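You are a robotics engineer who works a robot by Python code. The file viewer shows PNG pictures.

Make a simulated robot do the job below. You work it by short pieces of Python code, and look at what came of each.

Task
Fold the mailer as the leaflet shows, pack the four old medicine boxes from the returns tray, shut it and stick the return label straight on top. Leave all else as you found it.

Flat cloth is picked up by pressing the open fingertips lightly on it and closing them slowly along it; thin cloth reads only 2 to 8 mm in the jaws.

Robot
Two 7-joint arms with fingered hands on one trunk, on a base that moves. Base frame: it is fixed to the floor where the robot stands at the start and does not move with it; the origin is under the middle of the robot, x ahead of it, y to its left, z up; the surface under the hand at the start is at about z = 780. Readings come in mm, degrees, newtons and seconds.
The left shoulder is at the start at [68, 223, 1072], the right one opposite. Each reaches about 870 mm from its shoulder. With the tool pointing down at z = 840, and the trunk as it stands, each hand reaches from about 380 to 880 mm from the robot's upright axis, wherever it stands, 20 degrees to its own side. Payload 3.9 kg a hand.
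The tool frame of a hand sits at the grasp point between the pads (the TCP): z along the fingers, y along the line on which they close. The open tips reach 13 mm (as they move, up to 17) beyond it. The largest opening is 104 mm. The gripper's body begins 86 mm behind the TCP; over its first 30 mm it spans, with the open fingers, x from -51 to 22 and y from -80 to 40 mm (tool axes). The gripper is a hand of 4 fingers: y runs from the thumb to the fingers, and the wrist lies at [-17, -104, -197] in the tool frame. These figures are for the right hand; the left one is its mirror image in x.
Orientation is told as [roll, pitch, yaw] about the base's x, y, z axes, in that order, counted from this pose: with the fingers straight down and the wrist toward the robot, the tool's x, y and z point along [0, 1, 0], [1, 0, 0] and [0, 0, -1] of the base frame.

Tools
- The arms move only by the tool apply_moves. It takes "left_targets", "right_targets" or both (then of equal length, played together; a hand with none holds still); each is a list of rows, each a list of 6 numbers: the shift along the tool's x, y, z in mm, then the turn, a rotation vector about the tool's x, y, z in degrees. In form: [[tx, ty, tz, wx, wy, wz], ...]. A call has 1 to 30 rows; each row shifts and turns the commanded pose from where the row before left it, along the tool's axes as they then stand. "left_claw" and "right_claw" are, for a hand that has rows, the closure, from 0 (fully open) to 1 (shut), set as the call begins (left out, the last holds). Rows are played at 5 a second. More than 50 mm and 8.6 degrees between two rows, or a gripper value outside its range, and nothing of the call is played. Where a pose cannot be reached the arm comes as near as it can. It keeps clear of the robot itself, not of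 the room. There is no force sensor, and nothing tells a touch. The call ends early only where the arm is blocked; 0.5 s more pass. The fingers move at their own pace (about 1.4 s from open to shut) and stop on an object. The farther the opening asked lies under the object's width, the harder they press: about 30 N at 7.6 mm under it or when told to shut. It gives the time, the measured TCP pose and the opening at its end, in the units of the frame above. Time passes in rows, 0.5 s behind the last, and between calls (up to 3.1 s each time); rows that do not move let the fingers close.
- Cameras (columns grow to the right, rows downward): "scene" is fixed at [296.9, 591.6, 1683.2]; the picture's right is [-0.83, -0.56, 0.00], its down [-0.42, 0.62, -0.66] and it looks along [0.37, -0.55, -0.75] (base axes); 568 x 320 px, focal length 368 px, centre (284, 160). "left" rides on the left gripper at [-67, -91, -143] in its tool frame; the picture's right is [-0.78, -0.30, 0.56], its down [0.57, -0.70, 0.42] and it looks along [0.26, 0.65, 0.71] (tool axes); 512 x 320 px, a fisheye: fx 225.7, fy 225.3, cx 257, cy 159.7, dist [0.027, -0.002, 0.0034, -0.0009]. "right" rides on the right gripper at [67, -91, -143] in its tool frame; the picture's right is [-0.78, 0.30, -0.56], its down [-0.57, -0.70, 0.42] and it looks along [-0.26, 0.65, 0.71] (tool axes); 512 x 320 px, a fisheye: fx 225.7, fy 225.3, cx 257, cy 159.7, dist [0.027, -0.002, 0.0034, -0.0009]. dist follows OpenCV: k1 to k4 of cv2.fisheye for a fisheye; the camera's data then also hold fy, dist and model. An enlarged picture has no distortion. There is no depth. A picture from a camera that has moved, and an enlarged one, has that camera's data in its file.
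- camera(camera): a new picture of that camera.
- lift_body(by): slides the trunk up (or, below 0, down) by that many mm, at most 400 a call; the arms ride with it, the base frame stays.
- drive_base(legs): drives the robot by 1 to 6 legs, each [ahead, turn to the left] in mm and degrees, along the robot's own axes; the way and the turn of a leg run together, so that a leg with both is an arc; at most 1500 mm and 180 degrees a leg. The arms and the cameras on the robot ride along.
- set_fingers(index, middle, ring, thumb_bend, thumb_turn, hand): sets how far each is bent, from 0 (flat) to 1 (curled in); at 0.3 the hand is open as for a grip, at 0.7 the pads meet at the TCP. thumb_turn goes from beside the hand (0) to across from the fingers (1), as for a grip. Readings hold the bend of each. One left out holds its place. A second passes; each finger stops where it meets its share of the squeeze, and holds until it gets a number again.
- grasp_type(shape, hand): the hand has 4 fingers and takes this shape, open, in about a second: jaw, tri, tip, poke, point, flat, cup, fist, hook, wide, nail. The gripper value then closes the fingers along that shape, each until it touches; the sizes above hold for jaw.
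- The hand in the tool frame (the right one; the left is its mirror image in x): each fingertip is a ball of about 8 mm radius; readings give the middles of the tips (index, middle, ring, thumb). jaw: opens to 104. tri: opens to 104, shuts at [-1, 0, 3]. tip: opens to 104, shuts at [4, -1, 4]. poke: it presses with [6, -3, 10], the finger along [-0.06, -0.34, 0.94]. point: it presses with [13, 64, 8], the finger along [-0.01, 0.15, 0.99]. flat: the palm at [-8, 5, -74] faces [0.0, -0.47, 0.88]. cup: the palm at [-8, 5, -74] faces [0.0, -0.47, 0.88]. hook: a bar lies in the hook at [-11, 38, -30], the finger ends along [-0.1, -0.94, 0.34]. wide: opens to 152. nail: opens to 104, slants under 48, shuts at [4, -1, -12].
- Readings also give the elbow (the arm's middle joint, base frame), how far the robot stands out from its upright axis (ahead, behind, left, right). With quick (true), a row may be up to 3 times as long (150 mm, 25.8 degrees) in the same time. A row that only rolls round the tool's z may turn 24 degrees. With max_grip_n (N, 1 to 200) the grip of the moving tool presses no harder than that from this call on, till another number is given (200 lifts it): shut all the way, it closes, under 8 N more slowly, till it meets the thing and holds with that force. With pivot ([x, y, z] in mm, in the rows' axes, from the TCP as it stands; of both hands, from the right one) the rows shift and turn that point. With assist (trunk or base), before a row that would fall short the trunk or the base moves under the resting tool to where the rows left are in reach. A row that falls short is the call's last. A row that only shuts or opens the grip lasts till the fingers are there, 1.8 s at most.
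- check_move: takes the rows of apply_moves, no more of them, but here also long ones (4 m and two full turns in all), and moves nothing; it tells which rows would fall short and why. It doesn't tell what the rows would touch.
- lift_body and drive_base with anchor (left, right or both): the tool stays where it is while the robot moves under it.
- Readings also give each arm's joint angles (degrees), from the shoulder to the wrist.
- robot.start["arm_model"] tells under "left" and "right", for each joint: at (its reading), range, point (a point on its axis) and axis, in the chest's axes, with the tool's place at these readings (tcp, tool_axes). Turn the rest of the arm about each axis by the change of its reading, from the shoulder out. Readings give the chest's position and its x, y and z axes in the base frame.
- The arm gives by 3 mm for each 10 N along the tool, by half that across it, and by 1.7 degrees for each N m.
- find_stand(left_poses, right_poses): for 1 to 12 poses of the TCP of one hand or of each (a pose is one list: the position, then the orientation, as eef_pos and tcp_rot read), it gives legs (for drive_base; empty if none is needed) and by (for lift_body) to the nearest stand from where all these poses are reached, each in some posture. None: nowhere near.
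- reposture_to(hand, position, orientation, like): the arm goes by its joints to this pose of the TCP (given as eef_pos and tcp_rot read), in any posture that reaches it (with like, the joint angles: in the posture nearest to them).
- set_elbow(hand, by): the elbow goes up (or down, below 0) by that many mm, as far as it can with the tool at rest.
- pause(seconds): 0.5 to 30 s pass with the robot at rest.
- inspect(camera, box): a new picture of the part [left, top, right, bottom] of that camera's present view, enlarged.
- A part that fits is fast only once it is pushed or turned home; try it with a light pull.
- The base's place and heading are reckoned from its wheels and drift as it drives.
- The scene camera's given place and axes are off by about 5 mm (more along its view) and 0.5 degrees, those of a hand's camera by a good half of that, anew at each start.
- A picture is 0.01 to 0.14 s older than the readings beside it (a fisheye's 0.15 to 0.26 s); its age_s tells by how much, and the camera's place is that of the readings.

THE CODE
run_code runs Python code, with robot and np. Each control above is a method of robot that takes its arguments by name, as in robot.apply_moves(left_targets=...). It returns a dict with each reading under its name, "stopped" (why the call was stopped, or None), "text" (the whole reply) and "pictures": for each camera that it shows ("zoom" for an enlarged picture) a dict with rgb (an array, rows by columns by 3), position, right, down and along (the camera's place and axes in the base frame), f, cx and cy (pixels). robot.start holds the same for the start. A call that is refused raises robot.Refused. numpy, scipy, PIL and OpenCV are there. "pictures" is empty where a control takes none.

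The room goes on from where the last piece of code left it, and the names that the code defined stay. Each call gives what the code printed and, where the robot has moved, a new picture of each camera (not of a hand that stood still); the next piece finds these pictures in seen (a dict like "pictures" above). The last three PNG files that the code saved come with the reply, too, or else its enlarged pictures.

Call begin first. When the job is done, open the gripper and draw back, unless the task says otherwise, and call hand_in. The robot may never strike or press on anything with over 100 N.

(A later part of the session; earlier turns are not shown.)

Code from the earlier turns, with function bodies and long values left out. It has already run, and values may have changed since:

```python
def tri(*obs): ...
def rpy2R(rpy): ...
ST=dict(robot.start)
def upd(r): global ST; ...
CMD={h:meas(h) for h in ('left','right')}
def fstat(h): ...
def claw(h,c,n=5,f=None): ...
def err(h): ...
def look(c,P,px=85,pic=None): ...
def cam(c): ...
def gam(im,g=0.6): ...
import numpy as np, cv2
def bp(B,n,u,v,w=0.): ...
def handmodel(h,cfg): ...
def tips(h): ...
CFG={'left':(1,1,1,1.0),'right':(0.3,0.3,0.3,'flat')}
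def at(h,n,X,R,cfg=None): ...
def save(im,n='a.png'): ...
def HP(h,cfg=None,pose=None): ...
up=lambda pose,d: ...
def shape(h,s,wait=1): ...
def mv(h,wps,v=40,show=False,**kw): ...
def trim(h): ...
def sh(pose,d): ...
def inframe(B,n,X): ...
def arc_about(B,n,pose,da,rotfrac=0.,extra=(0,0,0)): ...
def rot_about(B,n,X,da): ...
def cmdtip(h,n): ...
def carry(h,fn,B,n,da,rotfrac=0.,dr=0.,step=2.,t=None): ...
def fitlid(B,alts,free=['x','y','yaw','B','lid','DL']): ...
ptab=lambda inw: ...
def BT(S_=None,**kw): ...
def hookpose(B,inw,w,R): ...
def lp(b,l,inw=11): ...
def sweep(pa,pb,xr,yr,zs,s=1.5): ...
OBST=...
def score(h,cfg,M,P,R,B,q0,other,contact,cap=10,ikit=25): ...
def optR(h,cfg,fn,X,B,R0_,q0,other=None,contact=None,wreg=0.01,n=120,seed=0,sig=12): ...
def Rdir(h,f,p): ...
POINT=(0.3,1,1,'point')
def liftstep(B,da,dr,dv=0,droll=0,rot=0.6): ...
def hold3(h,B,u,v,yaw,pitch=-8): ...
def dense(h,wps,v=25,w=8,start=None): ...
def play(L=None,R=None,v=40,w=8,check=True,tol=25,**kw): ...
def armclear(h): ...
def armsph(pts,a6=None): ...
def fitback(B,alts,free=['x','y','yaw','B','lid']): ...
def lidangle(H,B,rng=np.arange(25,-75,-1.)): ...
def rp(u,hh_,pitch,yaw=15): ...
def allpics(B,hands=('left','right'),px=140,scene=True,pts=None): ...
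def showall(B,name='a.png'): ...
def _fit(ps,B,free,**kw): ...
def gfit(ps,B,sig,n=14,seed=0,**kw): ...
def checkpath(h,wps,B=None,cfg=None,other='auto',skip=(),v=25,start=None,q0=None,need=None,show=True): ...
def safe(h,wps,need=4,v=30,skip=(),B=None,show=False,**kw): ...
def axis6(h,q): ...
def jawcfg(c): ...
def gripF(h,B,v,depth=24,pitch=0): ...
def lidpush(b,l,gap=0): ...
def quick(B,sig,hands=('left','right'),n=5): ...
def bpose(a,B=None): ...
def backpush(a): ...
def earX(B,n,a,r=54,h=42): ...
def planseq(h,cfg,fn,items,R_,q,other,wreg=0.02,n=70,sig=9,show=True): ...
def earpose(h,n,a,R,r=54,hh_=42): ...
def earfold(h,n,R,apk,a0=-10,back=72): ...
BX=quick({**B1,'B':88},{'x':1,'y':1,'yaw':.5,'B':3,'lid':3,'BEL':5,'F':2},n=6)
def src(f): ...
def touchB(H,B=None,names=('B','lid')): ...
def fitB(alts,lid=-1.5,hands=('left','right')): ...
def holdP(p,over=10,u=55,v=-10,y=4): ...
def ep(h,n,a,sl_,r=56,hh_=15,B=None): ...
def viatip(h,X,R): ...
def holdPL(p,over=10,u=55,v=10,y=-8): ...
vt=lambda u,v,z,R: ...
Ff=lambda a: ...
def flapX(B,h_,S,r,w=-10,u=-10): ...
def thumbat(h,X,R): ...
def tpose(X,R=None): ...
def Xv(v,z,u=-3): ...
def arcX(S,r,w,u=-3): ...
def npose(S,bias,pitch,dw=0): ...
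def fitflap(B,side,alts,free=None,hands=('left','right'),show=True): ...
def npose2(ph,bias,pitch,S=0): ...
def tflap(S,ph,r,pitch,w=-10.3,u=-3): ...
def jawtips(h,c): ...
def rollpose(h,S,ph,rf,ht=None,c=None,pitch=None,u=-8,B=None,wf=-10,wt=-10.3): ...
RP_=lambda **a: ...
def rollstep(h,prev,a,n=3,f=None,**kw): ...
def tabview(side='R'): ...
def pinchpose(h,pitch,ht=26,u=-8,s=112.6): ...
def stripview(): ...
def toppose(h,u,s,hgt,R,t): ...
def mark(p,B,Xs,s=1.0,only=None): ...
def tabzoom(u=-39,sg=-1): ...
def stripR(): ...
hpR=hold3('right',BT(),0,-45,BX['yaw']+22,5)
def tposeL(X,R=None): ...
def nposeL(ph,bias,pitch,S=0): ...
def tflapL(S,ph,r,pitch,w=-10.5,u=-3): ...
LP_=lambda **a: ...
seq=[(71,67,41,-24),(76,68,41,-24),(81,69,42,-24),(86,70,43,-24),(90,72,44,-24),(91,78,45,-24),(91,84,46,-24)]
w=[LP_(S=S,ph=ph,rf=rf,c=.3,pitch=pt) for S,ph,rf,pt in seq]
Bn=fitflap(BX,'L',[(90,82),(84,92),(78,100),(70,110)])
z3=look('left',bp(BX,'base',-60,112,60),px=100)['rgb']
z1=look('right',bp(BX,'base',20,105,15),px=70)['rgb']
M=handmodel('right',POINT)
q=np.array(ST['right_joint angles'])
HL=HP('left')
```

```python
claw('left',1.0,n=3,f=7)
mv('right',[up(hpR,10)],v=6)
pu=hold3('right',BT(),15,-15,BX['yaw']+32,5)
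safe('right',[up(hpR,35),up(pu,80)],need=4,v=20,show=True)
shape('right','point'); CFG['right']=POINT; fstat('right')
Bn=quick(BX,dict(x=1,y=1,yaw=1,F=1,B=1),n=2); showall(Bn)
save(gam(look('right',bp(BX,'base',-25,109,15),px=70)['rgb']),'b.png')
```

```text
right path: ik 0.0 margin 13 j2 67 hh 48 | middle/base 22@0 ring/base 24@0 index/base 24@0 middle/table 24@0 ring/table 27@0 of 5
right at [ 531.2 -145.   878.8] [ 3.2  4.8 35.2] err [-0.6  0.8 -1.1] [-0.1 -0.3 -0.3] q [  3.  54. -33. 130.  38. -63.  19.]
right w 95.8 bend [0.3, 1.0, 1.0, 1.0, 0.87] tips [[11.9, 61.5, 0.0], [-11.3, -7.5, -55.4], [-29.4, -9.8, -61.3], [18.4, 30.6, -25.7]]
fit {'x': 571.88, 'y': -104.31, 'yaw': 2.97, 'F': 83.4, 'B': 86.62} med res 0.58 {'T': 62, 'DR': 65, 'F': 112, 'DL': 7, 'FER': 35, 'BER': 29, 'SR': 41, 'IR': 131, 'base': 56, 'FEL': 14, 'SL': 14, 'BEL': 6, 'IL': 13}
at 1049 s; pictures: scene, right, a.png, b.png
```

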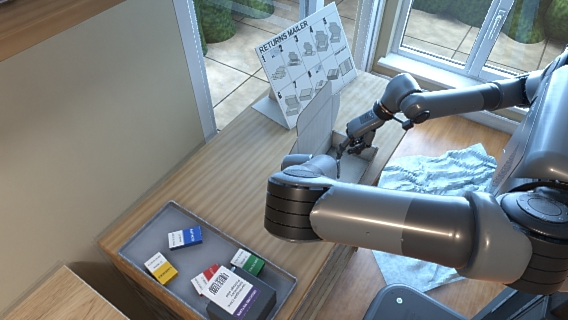

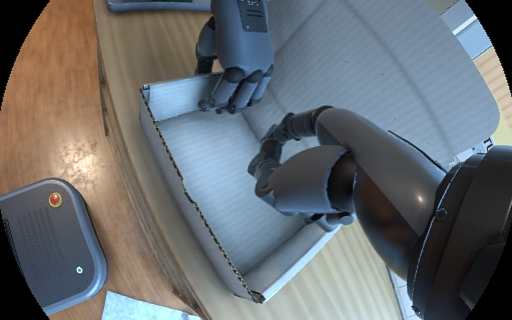

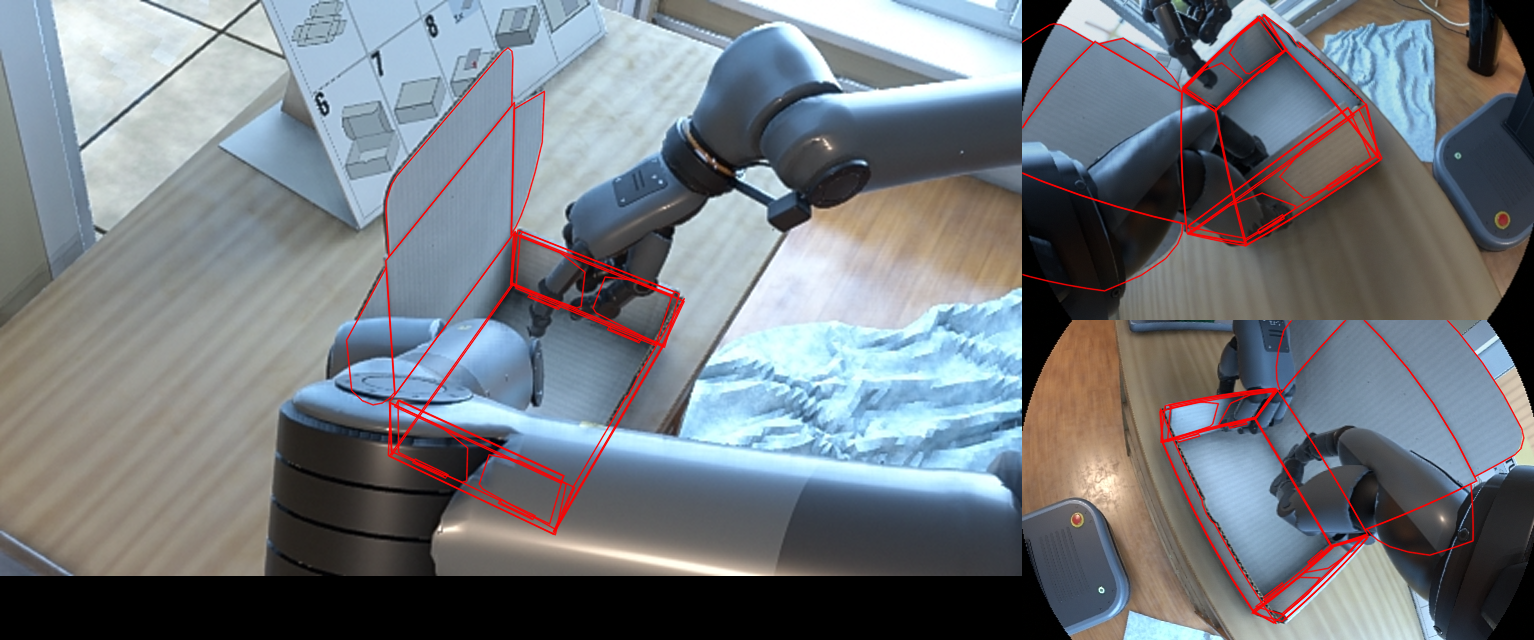

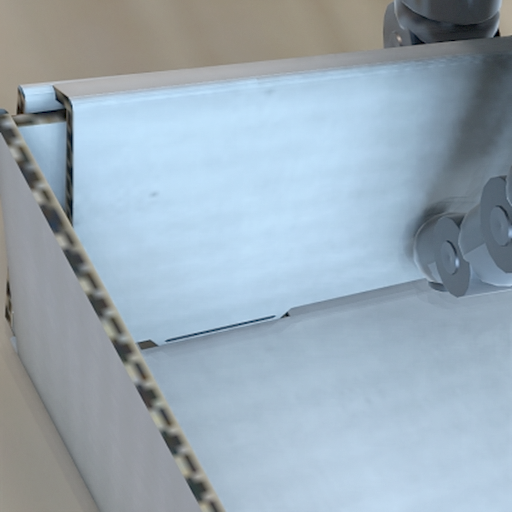

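```python
BX.update({k:Bn[k] for k in('x','y','yaw','F','B')})
RR_=rpy2R([0,10,42]); tIR=np.array(ST['right_fingertips'][0])
p0=toppose('right',-46,106,90,RR_,tIR)
safe('right',[toppose('right',-40,60,100,RR_,tIR),toppose('right',-46,106,100,RR_,tIR),p0],need=4,v=20,show=True); trim('right')
print(np.round(inframe(BT(),'base',tips('right')[0]),1), np.round([inframe(BT(),'base',t) for t in tips('left')],1))
X=bp(BX,'base',-46,110,72)
pa=look('left',X,px=90); pb=look('right',bp(BX,'base',-46,110,45),px=110); only=['SL','RL','IL']
save(np.hstack([gam(mark(pa,BX,[tips('right')[0]],1.2,only),.8),mark(pb,BX,[tips('right')[0]],1.2,only)]))
```

```text
right path: ik 0.0 margin 8 j2 62 hh 27 | index/RL 9@9 index/IL 10@9 index/SL 14@9 index/FEL 15@9 index/F 31@9 of 9
right at [482.1 -51.  882.4] [ 0.1 10.2 42. ] err [-1.3 -0.8 -0.6] [-0.1  0.2 -0. ] q [ 13.  43. -50. 133.  26. -77.  26.]
[-45.9 106.6  90.5] [[  4.3 100.8  23.5]
 [ 23.1  99.8  24.9]
 [ 43.4  96.9  27.5]
 [ 12.9 123.7  26.6]]
at 1052 s; pictures: scene, right, a.png
```

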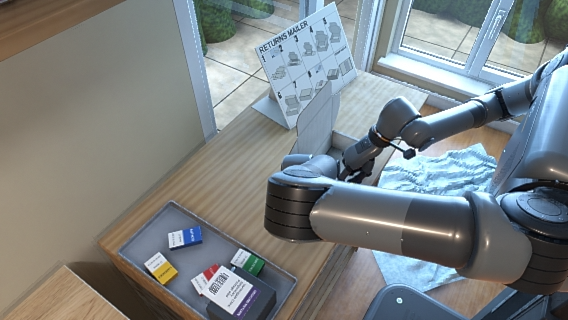

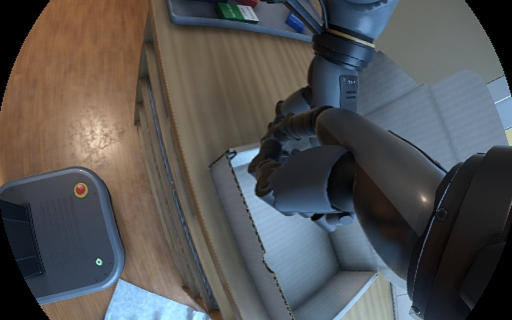

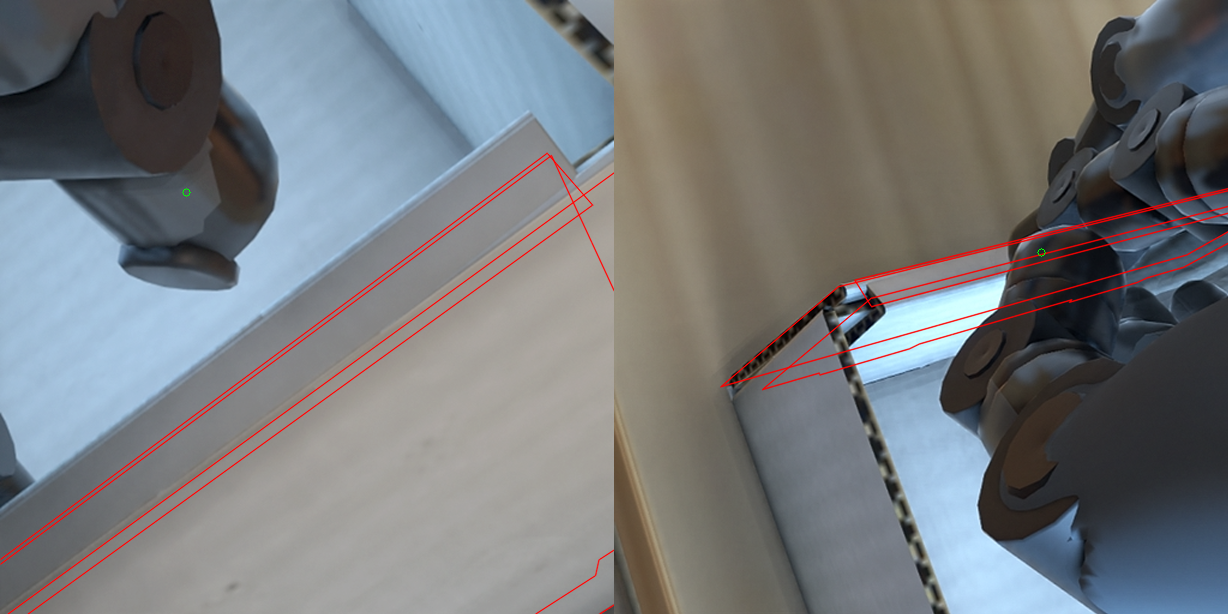

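```python
def tabL(): return gam(look('right',bp(BX,'base',-45,106,12),px=48)['rgb'])[56:456,56:456]
ims=[]
for hg,s in ((81,105),(76,104.8),(71,104),(66,103),(61,101.5)):
    mv('right',[toppose('right',-46,s,hg,RR_,tIR)],v=3); e=err('right'); t=inframe(BT(),'base',tips('right')[0]); print(hg,np.round(t,1),np.round(e[0],1),np.round(e[1],1),ST['right_fingertips'][0],ST['left_gripper_width'])
    if hg<80: ims.append(tabL())
    if t[2]<72: break
save(np.hstack(ims)); save(gam(look('left',bp(BX,'base',-55,110,70),px=90)['rgb']),'b.png')
```

```text
81 [-44.7 104.9  80.8] [1.3 0.  0. ] [-0.1  0.2 -0. ] [11.9, 61.5, 0.0] 9.9
76 [-45.  106.4  78.4] [0.8 1.5 1.5] [ 0.6 -0.5 -0. ] [11.9, 61.5, 0.0] 9.6
71 [-45.8 107.8  78.4] [0.3 2.1 6.4] [ 1.2 -1.1  0.1] [13.2, 62.3, 0.7] 8.0
66 [-46.7 108.6  76.1] [-0.6  3.6  8.3] [ 1.8 -1.6  0.4] [13.2, 62.3, 0.7] 8.0
61 [-46.2 106.9  75.3] [-0.   3.3 11.6] [ 2.4 -2.1  0.4] [13.2, 62.3, 0.7] 8.0
at 1057 s; pictures: scene, right, a.png, b.png
```

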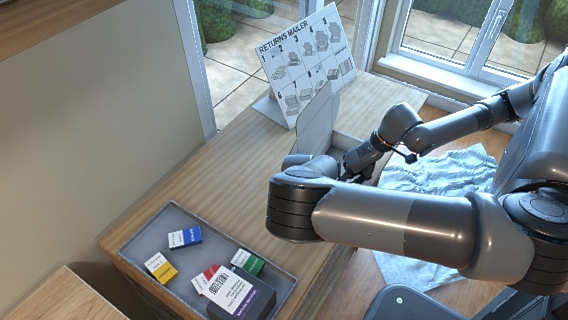

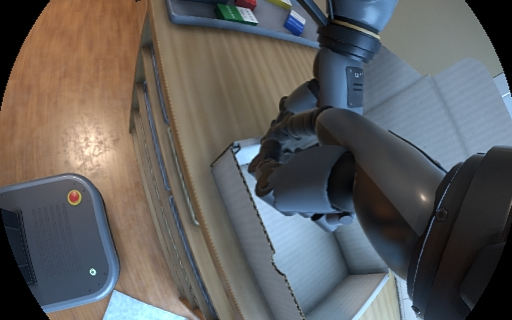

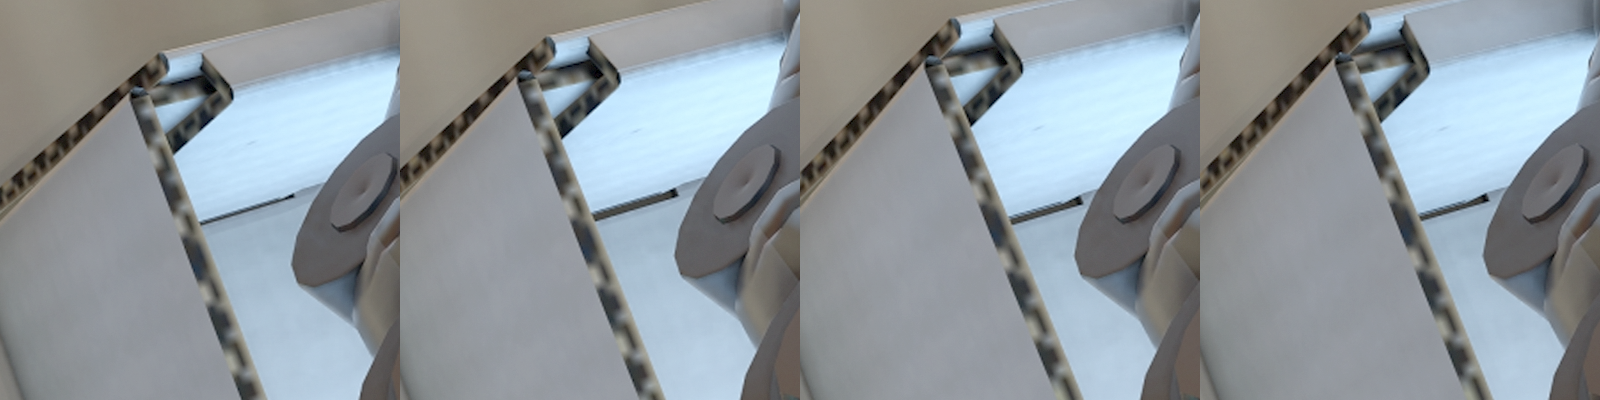

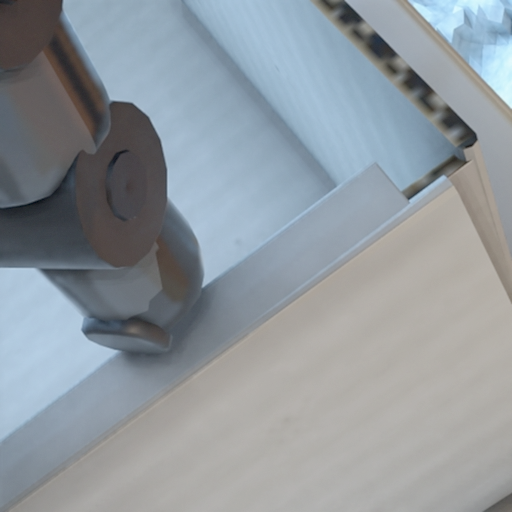

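```python
ims=[]
for hg,s in ((56,100.3),(51,99),(46,97.8),(42,96.8)):
    mv('right',[toppose('right',-46,s,hg,RR_,tIR)],v=3); e=err('right'); t=inframe(BT(),'base',tips('right')[0]); print(hg,np.round(t,1),np.round(e[0],1),np.round(e[1],1),ST['right_fingertips'][0],ST['left_gripper_width'])
    ims.append(tabL())
    if t[2]<71: break
save(np.hstack(ims)); save(gam(look('left',bp(BX,'base',-55,110,70),px=90)['rgb']),'b.png')
```

```text
56 [-46.3 107.6  74.7] [-0.1  4.9 15. ] [ 3.2 -2.6  0.7] [13.2, 62.3, 0.7] 8.1
51 [-42.2 108.6  74.1] [ 1.2  5.2 16.7] [ 3.8 -3.1  1. ] [12.7, 65.6, -1.4] 7.9
46 [-41.  110.9  74.4] [ 1.7  7.7 18.9] [ 4.3 -3.6  1.2] [12.9, 66.5, -3.8] 7.8
42 [-42.4 111.   72.5] [ 0.4  8.9 22.8] [ 5.1 -4.2  1.1] [13.0, 66.4, -0.9] 7.7
at 1061 s; pictures: scene, right, a.png, b.png
```

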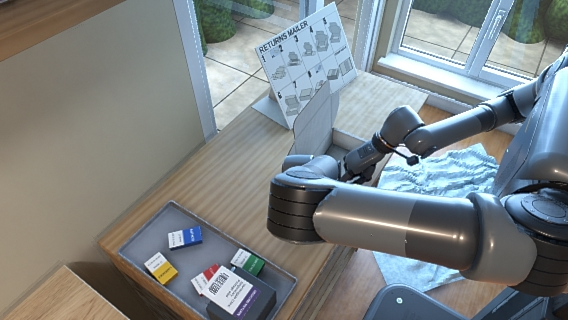

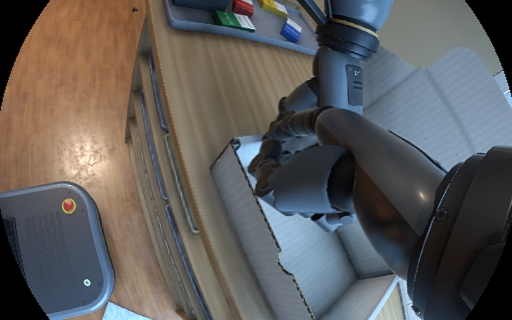

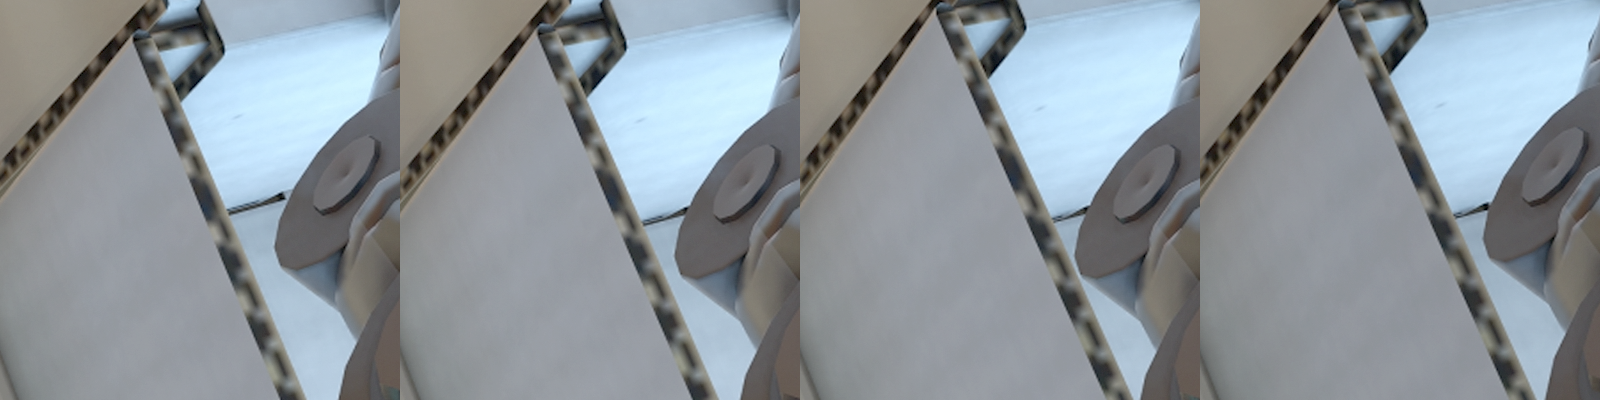

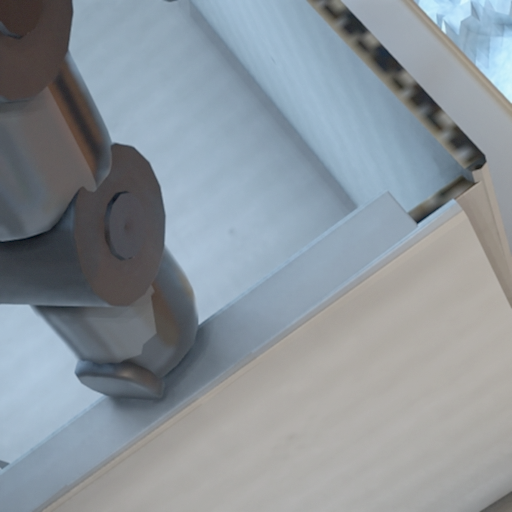

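```python
mv('right',[toppose('right',-46,s,hg,RR_,tIR) for hg,s in ((46,97),(51,98.2),(56,99.5),(61,101),(66,102.5),(71,104),(76,105),(82,105),(92,105))],v=3)
pv=hold3('right',BT(),10,-5,BX['yaw']+35,5)
safe('right',[toppose('right',-40,60,100,RR_,tIR),up(pv,85)],need=4,v=20)
i0=gam(look('right',bp(BX,'base',-30,109,12),px=55)['rgb'])
claw('left',1.0,n=3,f=2); claw('left',0.82,n=4,f=8); i1=gam(look('right',bp(BX,'base',-30,109,12),px=55)['rgb']); fstat('left'); CFG['left']=jawcfg(0.82)
save(np.hstack([i0,i1]))
```

```text
right path: ik 0.0 margin 8 j2 69 hh 27 | index/IL 19@0 index/RL 19@0 index/FEL 24@0 index/SL 24@0 index/F 34@0 of 7
left w 18.0 bend [0.63, 0.63, 0.63, 0.63, 1.0] tips [[-8.3, 17.4, 4.4], [10.7, 16.4, 4.2], [31.9, 17.5, -0.3], [-0.3, -18.0, 3.1]]
at 1071 s; pictures: scene, right, left, a.png
```

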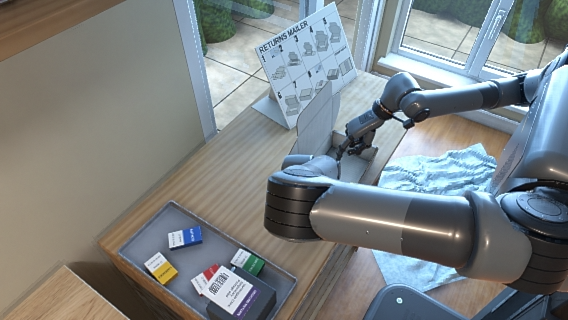

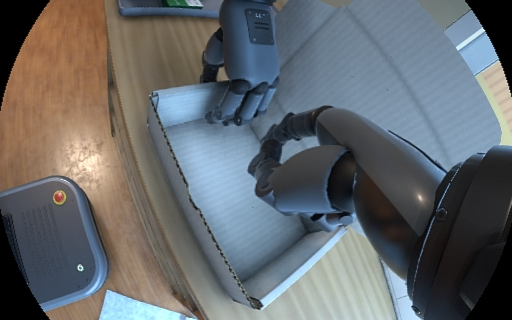

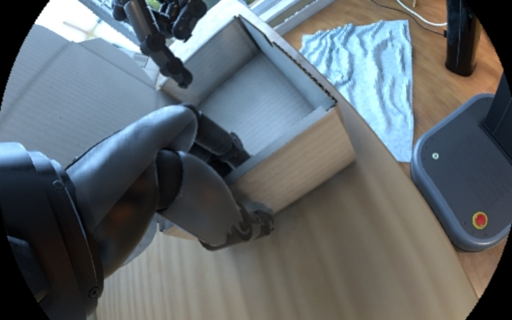

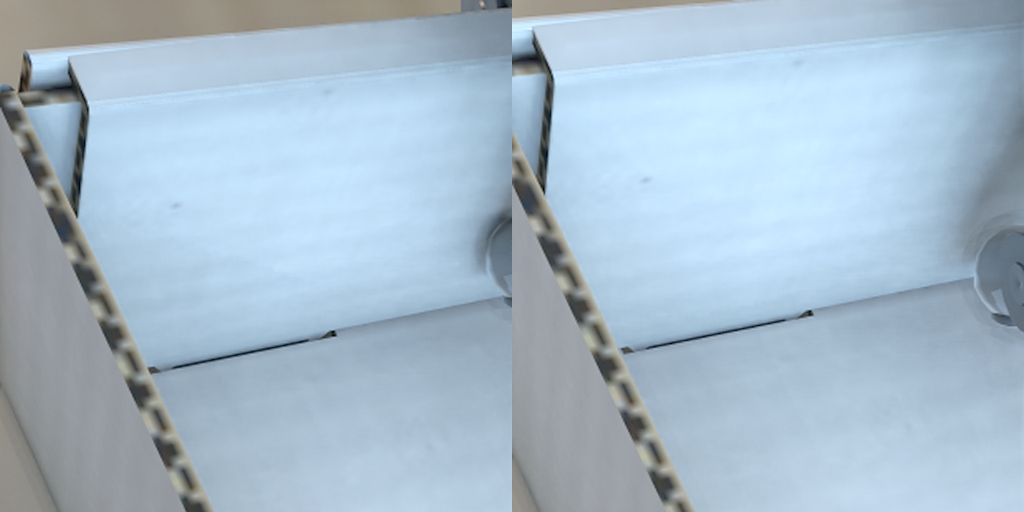

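```python
claw('left',0.6,n=5); CFG['left']=jawcfg(0.6); upd(robot.pause(seconds=1))
i0=gam(look('right',bp(BX,'base',-39,109,5),px=36)['rgb'])
c=CMD['left']; mv('left',[up(c,40),up(c,80)],v=20)
i1=gam(look('right',bp(BX,'base',0,109,15),px=110)['rgb'])
c=CMD['left']; safe('left',[sh(c,[10,90,10])],need=8,v=25,show=True)
print(ST['left_elbow'])
upd(robot.set_elbow(hand='left',by=-150)); print(ST['left_elbow'],ST['left_joint angles'])
i2=gam(look('left',bp(BX,'base',0,-109,15),px=80)['rgb'])
save(np.hstack([i0,i1,i2]))
```

```text
left path: ik 0.0 margin 33 j2 53 hh 56 | ring/DL 16@6 palm/DL 18@4 ring/lid 24@2 palm/lid 24@0 index/RL 27@1 of 6
left at [586.4  99.  899.7] [  0.1   1.9 -86.6] err [-1.   1.8 -0.1] [-0.1 -0.1 -0.2] q [  83.   62. -102.  111.  112.  -30.  -40.]
[401.2, 417.5, 1293.3]
[345.5, 438.5, 1144.3] [42.3, 56.3, -54.8, 111.5, 85.2, -57.9, -34.6]
at 1078 s; pictures: scene, left, a.png
```

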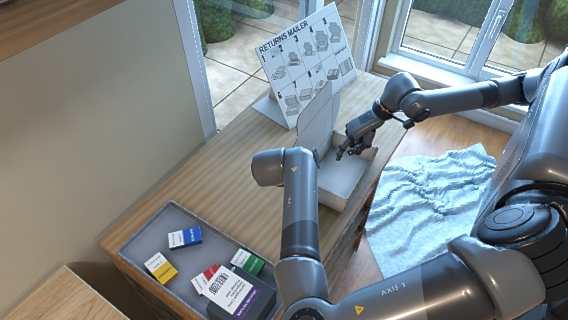

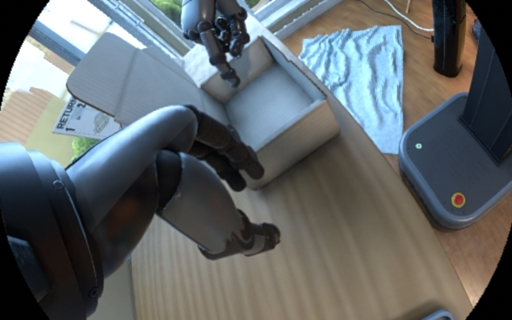

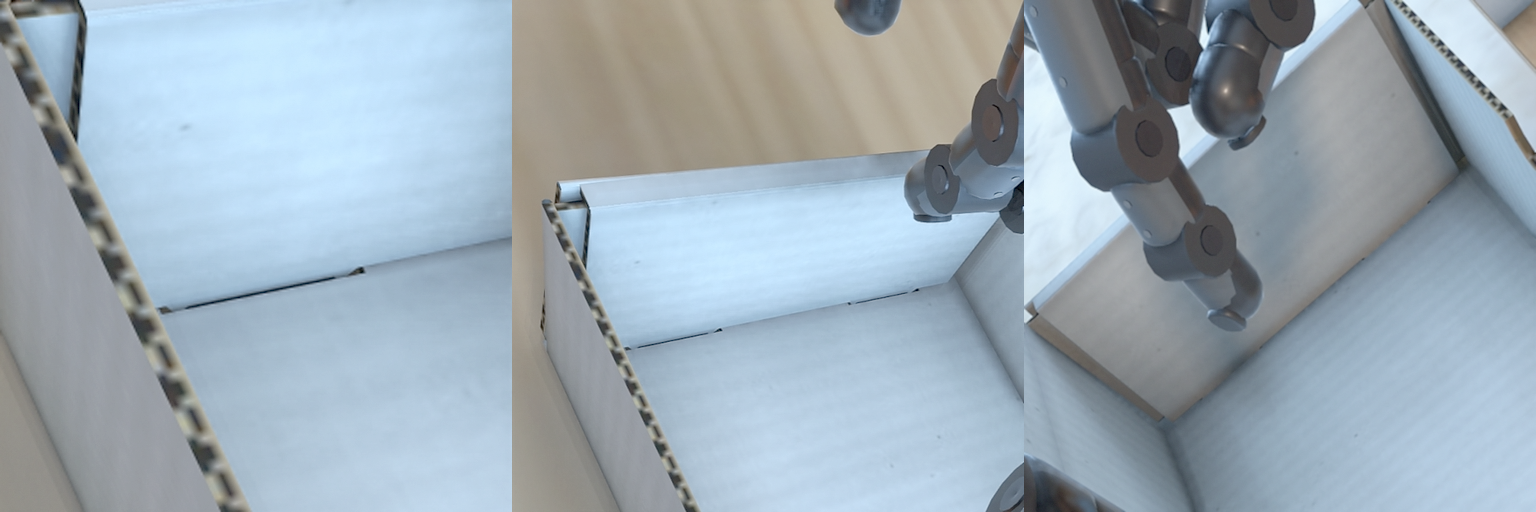

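```python
BX.update(RL=88,IL=92)
Bn=quick(BX,dict(x=1,y=1,yaw=1,F=1,B=1),n=3); BX.update({k:Bn[k] for k in('x','y','yaw','F','B')})
c=CMD['left']; RL2=rpy2R([0,15,-5])
safe('left',[sh(c,[-30,0,0]),(np.array([540,70,905.]),rpy2R([0,8,-40]))],need=8,v=25)
shape('left','point'); CFG['left']=POINT; tI=np.array(ST['left_fingertips'][0])
def topL(u,s,hg,R=None): R=RL2 if R is None else R; return bp(BT(),'base',u,s,hg)-R@tI,R
safe('left',[topL(0,125,110),topL(0,107,100),topL(0,107,86)],need=4,v=20,show=True); trim('left')
print(np.round(inframe(BT(),'base',tips('left')[0]),1))
pb=look('right',bp(BX,'base',0,110,45),px=110); pa=look('left',bp(BX,'base',-10,110,70),px=90)
save(np.hstack([mark(pb,BX,[tips('left')[0]],1.2,['SL','RL','IL']),gam(mark(pa,BX,[tips('left')[0]],1.2,['SL','RL','IL']),.8)]))
```

```text
fit {'x': 571.9, 'y': -104.69, 'yaw': 2.7, 'F': 83.39, 'B': 86.63} med res 0.59 {'T': 84, 'DR': 69, 'F': 106, 'DL': 37, 'FER': 25, 'BER': 37, 'SR': 35, 'IR': 120, 'base': 68, 'FEL': 29, 'SL': 28, 'IL': 55, 'BEL': 24}
left path: ik 0.0 margin 15 j2 58 hh 117 | ring/DL 31@0 palm/DL 34@0 index/RL 49@7 index/SL 50@7 middle/DL 51@7 of 7
left path: ik 0.0 margin 15 j2 51 hh 55 | index/RL 7@7 index/IL 8@7 index/SL 9@7 index/FEL 20@7 index/BEL 25@7 of 7
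left at [505.6  21.6 881.8] [ 0.1 15.2 -5.2] err [-2.1  0.3 -2.5] [ 0.1  0.2 -0.2] q [ 32.  35. -64. 123.  22. -93.  73.]
[  1.1 106.2  86.4]
at 1086 s; pictures: scene, left, a.png
```

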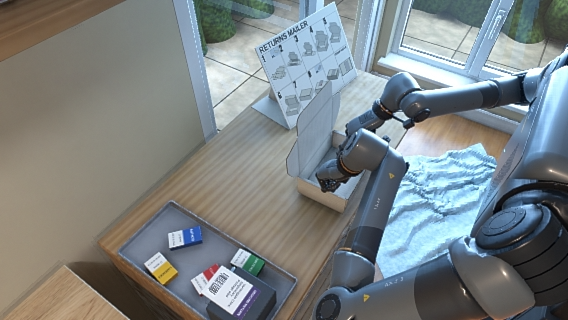

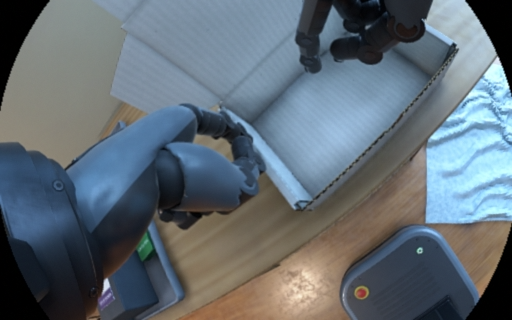

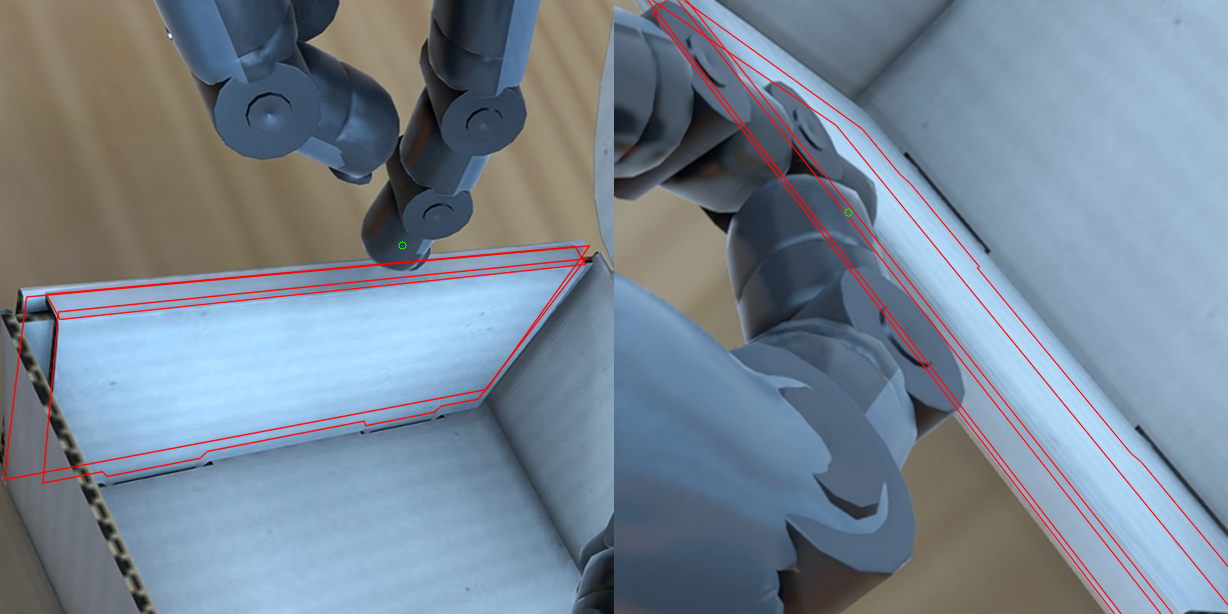

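```python
def tabL2(): return gam(look('right',bp(BX,'base',-39,109,5),px=40)['rgb'])[130:380,:]
ims=[tabL2()]; s=108; u=0
for hg in (79,74,69,64,59,54,49):
    mv('left',[topL(u,s,hg)],v=3); e=err('left'); t=inframe(BT(),'base',tips('left')[0]); print(hg,round(s,1),np.round(t,1),np.round(e[0],1),np.round(e[1],1),ST['left_fingertips'][0])
    if hg<72: ims.append(tabL2())
    if t[2]<72: break
    s-=0.5*np.clip(t[1]-107.5,-2,2); u-=0.7 if hg<76 else 0
while len(ims)<6: ims.append(ims[-1])
save(np.vstack([np.hstack(ims[:3]),np.hstack(ims[3:6])]))
```

```text
79 108 [  0.5 108.6  80.7] [0.7 0.9 2. ] [ 0.1  0.2 -0.3] [-13.9, 62.7, -0.2]
74 107.5 [  1.4 108.5  75.7] [1.4 1.3 2. ] [ 0.1  0.2 -0.2] [-13.9, 62.7, -0.2]
69 107.0 [  1.4 109.   75.2] [1.9 2.4 5.4] [-0.2 -0.8 -0.3] [-13.9, 62.7, -0.2]
64 106.2 [  0.3 107.2  75.6] [1.8 0.  9.3] [-0.5 -2.1  0.1] [-12.9, 61.9, -0.1]
59 106.4 [  3.1 109.4  75.4] [ 3.7  1.5 12.4] [-0.8 -3.   0.2] [-12.1, 62.9, -0.9]
54 105.4 [  0.9 109.2  73.8] [ 2.6  2.9 16.8] [-0.9 -4.   0.5] [-13.2, 62.7, 1.3]
49 104.6 [  2.9 107.6  76.3] [ 3.7  2.1 21.1] [-1.1 -5.   0.9] [-13.2, 63.6, -1.0]
at 1092 s; pictures: scene, right, left, a.png
```

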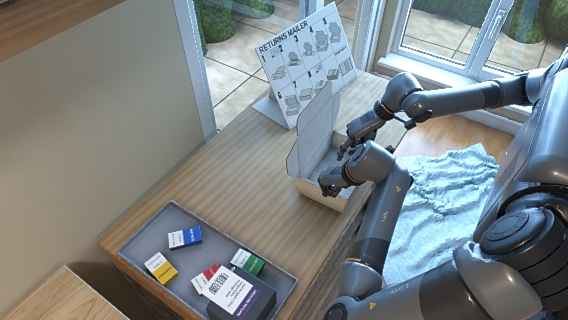

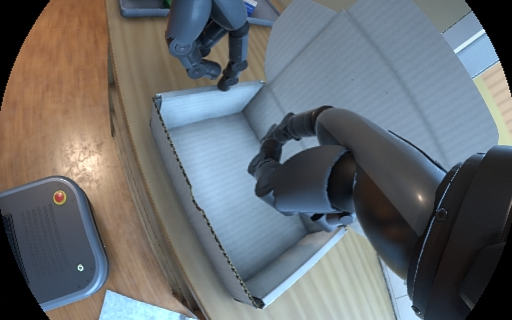

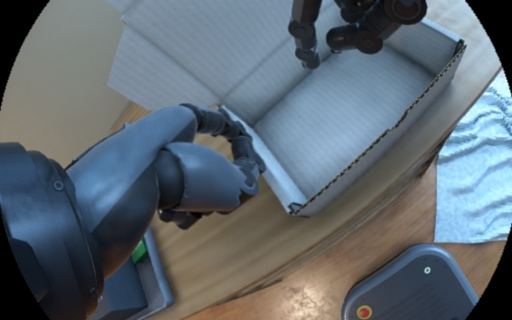

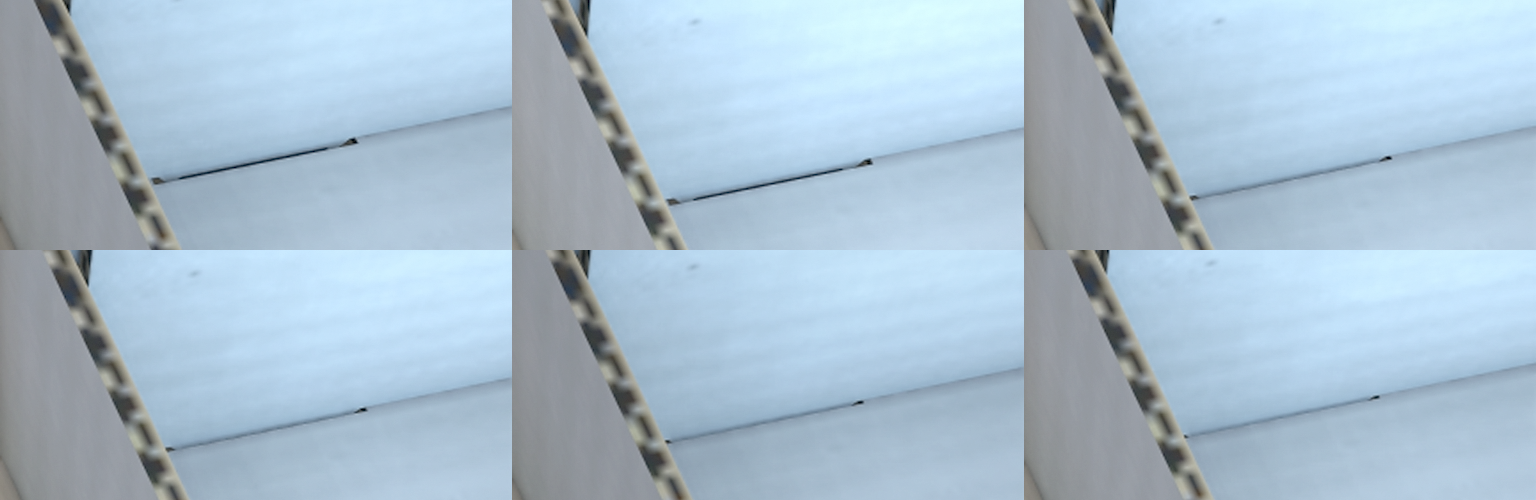

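```python
mv('left',[topL(-2,105.3,56),topL(-1,106.3,66),topL(0,107.3,76),topL(0,108,90),topL(0,115,110)],v=4)
i0=tabL2()
c=CMD['right']; safe('right',[sh(c,[0,-40,15]),(np.array([560,-340,915.]),rpy2R([10,5,30]))],need=8,v=30,show=True)
safe('left',[(np.array([560,150,930.]),rpy2R([0,10,-10])),(np.array([640,250,950.]),rpy2R([0,10,10]))],need=15,v=30,show=True)
shape('left','jaw'); claw('left',0.25,n=5); CFG['left']=jawcfg(0.25)
p=cam('left'); save(np.hstack([look('left',[720,360,800],px=200,pic=p)['rgb'],np.pad(i0,((0,262),(0,0),(0,0)))]))
print(OBST)
```

```text
right path: ik 0.0 margin 11 j2 91 hh 78 | index/RR 42@8 index/SR 43@8 index/IR 43@7 index/BER 52@8 index/DR 56@12 of 14
right at [ 559.3 -339.4  914.5] [10.  5. 30.] err [-0.7  0.6 -0.5] [ 0. -0. -0.] q [ -8.  71.  -4. 116.  81. -57.  -6.]
left path: ik 0.0 margin 12 j2 70 hh 279 | index/RL 36@0 index/SL 37@0 index/IL 39@0 index/DL 49@5 index/BEL 49@0 of 17
left at [641.2 250.9 951.5] [-0.1  9.9 10.1] err [1.2 0.9 1.5] [-0.1 -0.1  0.1] q [ 27.  59. -37. 118.  40. -81.  61.]
{'table': (array([736., -80., 380.]), array([272., 550., 400.]), array([[1., 0., 0.],
       [0., 1., 0.],
       [0., 0., 1.]])), 'tray': (array([712., 350., 792.]), array([228., 105.,  13.]), array([[1., 0., 0.],
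       [0., 1., 0.],
       [0., 0., 1.]])), 'disp': (array([574., 382., 822.]), array([73., 60., 41.]), array([[1., 0., 0.],
       [0., 1., 0.],
       [0., 0., 1.]])), 'leaflet': (array([ 858.7, -420.5,  910.2]), array([  7., 212., 152.]), array([[ 0.9,  0.1,  0.5],
       [-0.1,  1. , -0.1],
       [-0.5,  0. ,  0.9]])), 'foot': (array([ 890., -420.,  784.]), array([ 95., 212.,   6.]), array([[ 1. ,  0.1,  0. ],
       [-0.1,  1. ,  0. ],
       [ 0. ,  0. ,  1. ]]))}
at 1105 s; pictures: scene, right, left, a.png
```

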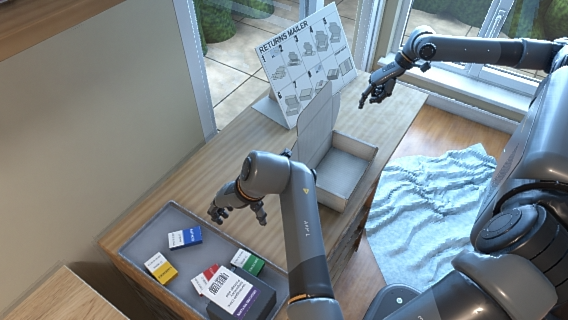

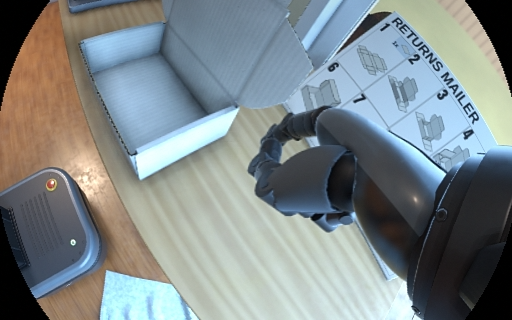

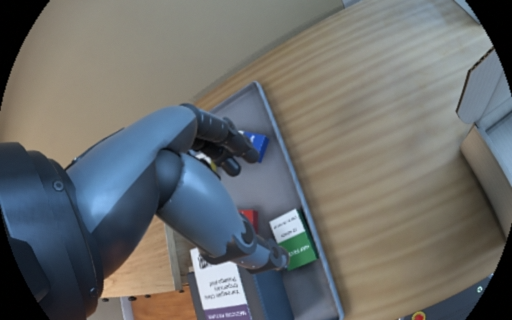

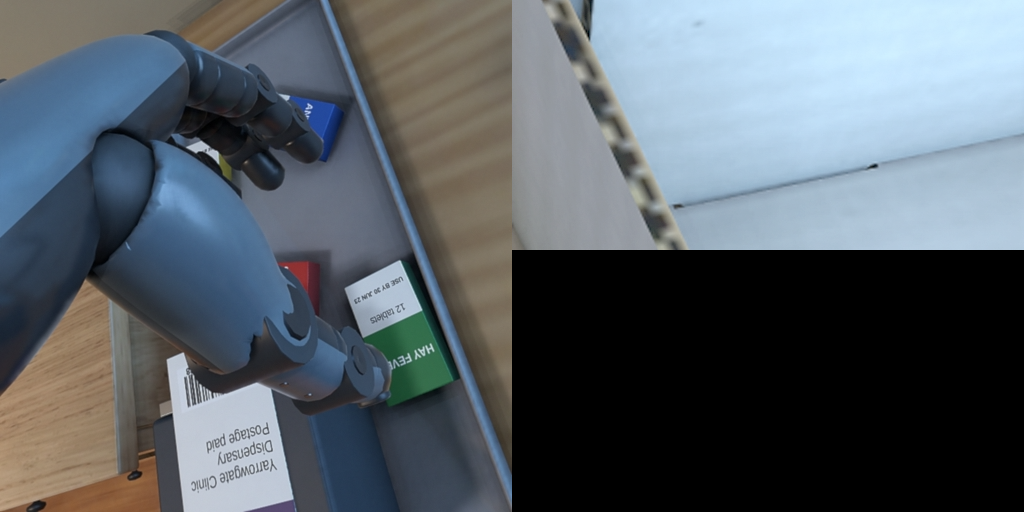

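```python
TP={}
TP['s']=[look('scene',X,px=100) for X in ([640,330,800],[790,375,800])]
safe('left',[(np.array([720,420,965.]),rpy2R([0,10,5]))],need=15,v=30,show=True)
upd(robot.pause(seconds=0.6))
p=cam('left'); TP['l']=[look('left',X,px=130,pic=p) for X in ([650,330,800],[790,360,800])]
save(np.hstack([cv2.resize(q['rgb'],None,fx=1.4,fy=1.4,interpolation=cv2.INTER_CUBIC) for q in TP['s']]),'a.png')
save(np.hstack([cv2.resize(q['rgb'],None,fx=1.4,fy=1.4,interpolation=cv2.INTER_CUBIC) for q in TP['l']]),'b.png')
```

```text
left path: ik 0.0 margin 27 j2 75 hh 488 | ring/disp 83@0 middle/disp 87@1 thumb/disp 91@4 index/disp 96@2 of 12
left at [722.7 421.3 966.7] [-0.2 10.1  5.1] err [2.7 1.3 1.7] [-0.2  0.1  0.1] q [ 33.  64. -31.  89.  58. -68.  28.]
at 1108 s; pictures: scene, left, a.png, b.png
```

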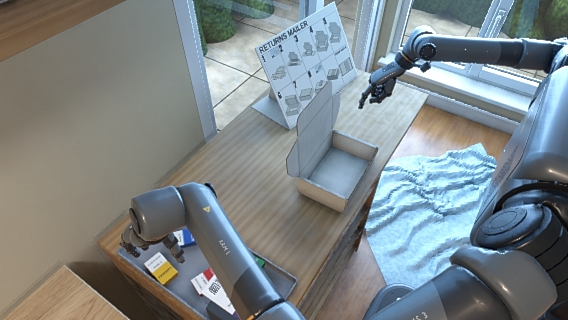

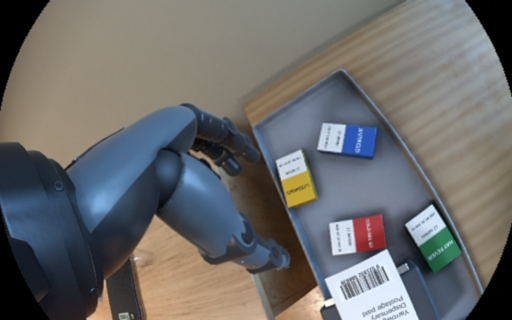

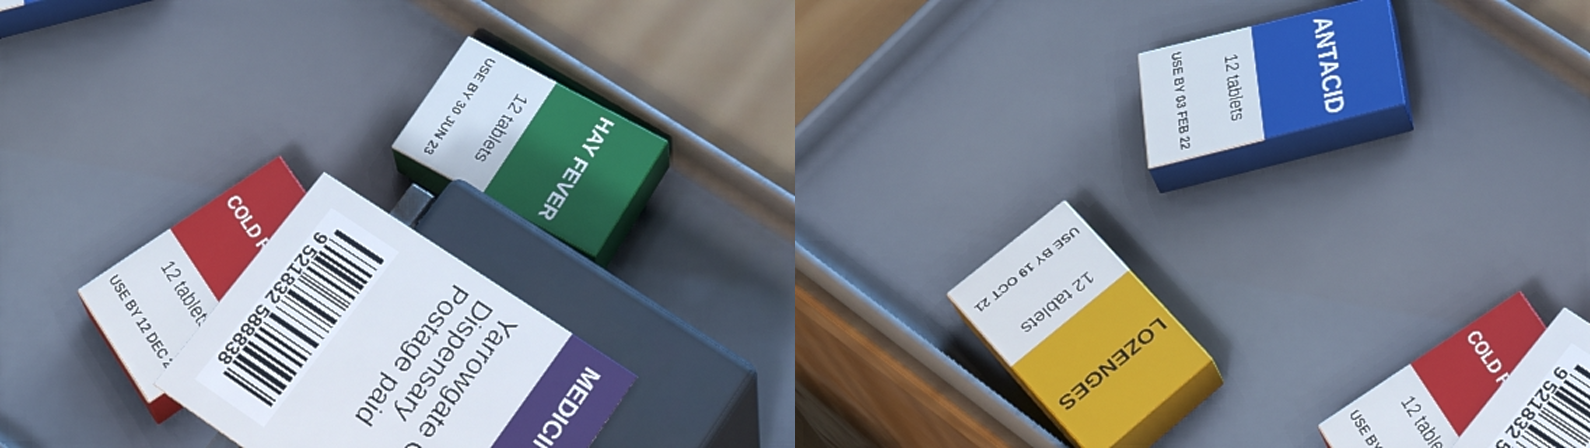

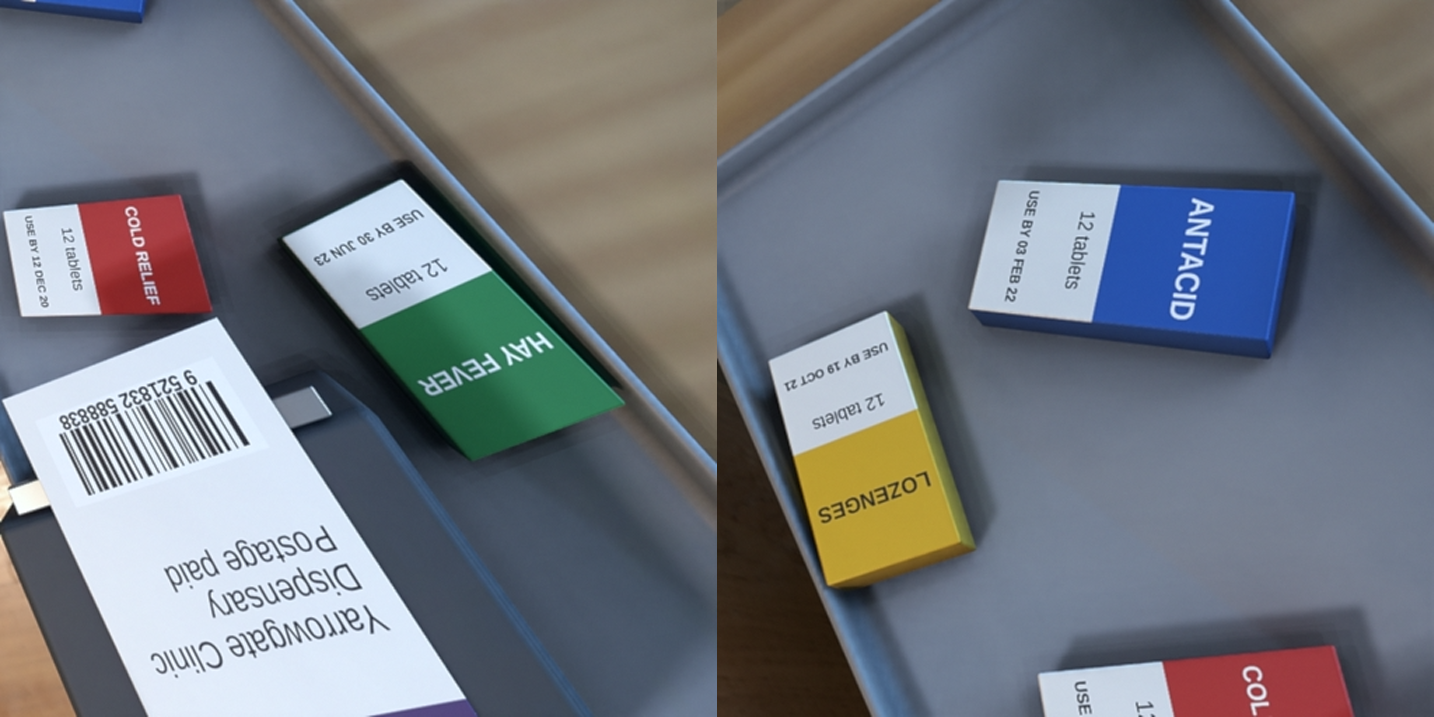

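```python
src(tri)
def T2(i,a,b,offs=(795,717)):
    s=TP['s'][i]; l=TP['l'][i]
    return tri((s,(a[0]-i*offs[0])/1.4,a[1]/1.4),(l,(b[0]-i*offs[1])/1.4,b[1]/1.4))
for n,i,a,b in [('gA',0,(470,37),(402,180)),('gB',0,(393,148),(282,239)),('gC',0,(668,141),(624,403)),('rA',0,(281,156),(181,195)),('rB',0,(79,291),(3,210)),('LA',0,(324,173),(217,318)),('LB',0,(153,382),(3,399)),
  ('bA',1,(1139,53),(999,181)),('bB',1,(1149,168),(969,309)),('bC',1,(1405,104),(1271,339)),('bC0',1,(1413,129),(1270,357)),('yA',1,(1065,200),(886,312)),('yB',1,(948,294),(769,360)),('yC',1,(1214,359),(961,542)),('yC0',1,(1223,382),(975,547))]:
    print(n,T2(i,a,b))
```

```text
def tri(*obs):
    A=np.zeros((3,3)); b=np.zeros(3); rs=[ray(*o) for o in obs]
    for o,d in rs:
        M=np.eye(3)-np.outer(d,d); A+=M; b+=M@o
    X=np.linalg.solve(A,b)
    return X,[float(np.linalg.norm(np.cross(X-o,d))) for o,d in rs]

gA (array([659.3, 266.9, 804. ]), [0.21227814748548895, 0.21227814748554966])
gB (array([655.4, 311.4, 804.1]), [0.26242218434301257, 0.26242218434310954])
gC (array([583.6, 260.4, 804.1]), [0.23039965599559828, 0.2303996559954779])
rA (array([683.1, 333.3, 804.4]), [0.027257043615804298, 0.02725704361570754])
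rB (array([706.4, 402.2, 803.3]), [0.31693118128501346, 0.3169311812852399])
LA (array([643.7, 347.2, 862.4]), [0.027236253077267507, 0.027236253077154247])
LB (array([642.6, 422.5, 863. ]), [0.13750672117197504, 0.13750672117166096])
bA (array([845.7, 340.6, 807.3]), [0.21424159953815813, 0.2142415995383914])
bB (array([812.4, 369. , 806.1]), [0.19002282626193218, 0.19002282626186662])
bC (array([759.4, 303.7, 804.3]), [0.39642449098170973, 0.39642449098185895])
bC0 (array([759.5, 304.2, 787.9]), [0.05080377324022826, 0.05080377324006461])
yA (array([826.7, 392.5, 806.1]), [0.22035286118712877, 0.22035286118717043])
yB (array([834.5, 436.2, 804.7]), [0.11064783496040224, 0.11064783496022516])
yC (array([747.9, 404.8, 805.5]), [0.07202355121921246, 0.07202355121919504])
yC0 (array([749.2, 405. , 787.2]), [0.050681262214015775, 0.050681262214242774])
at 1108 s; pictures: none, as the robot has not moved
```

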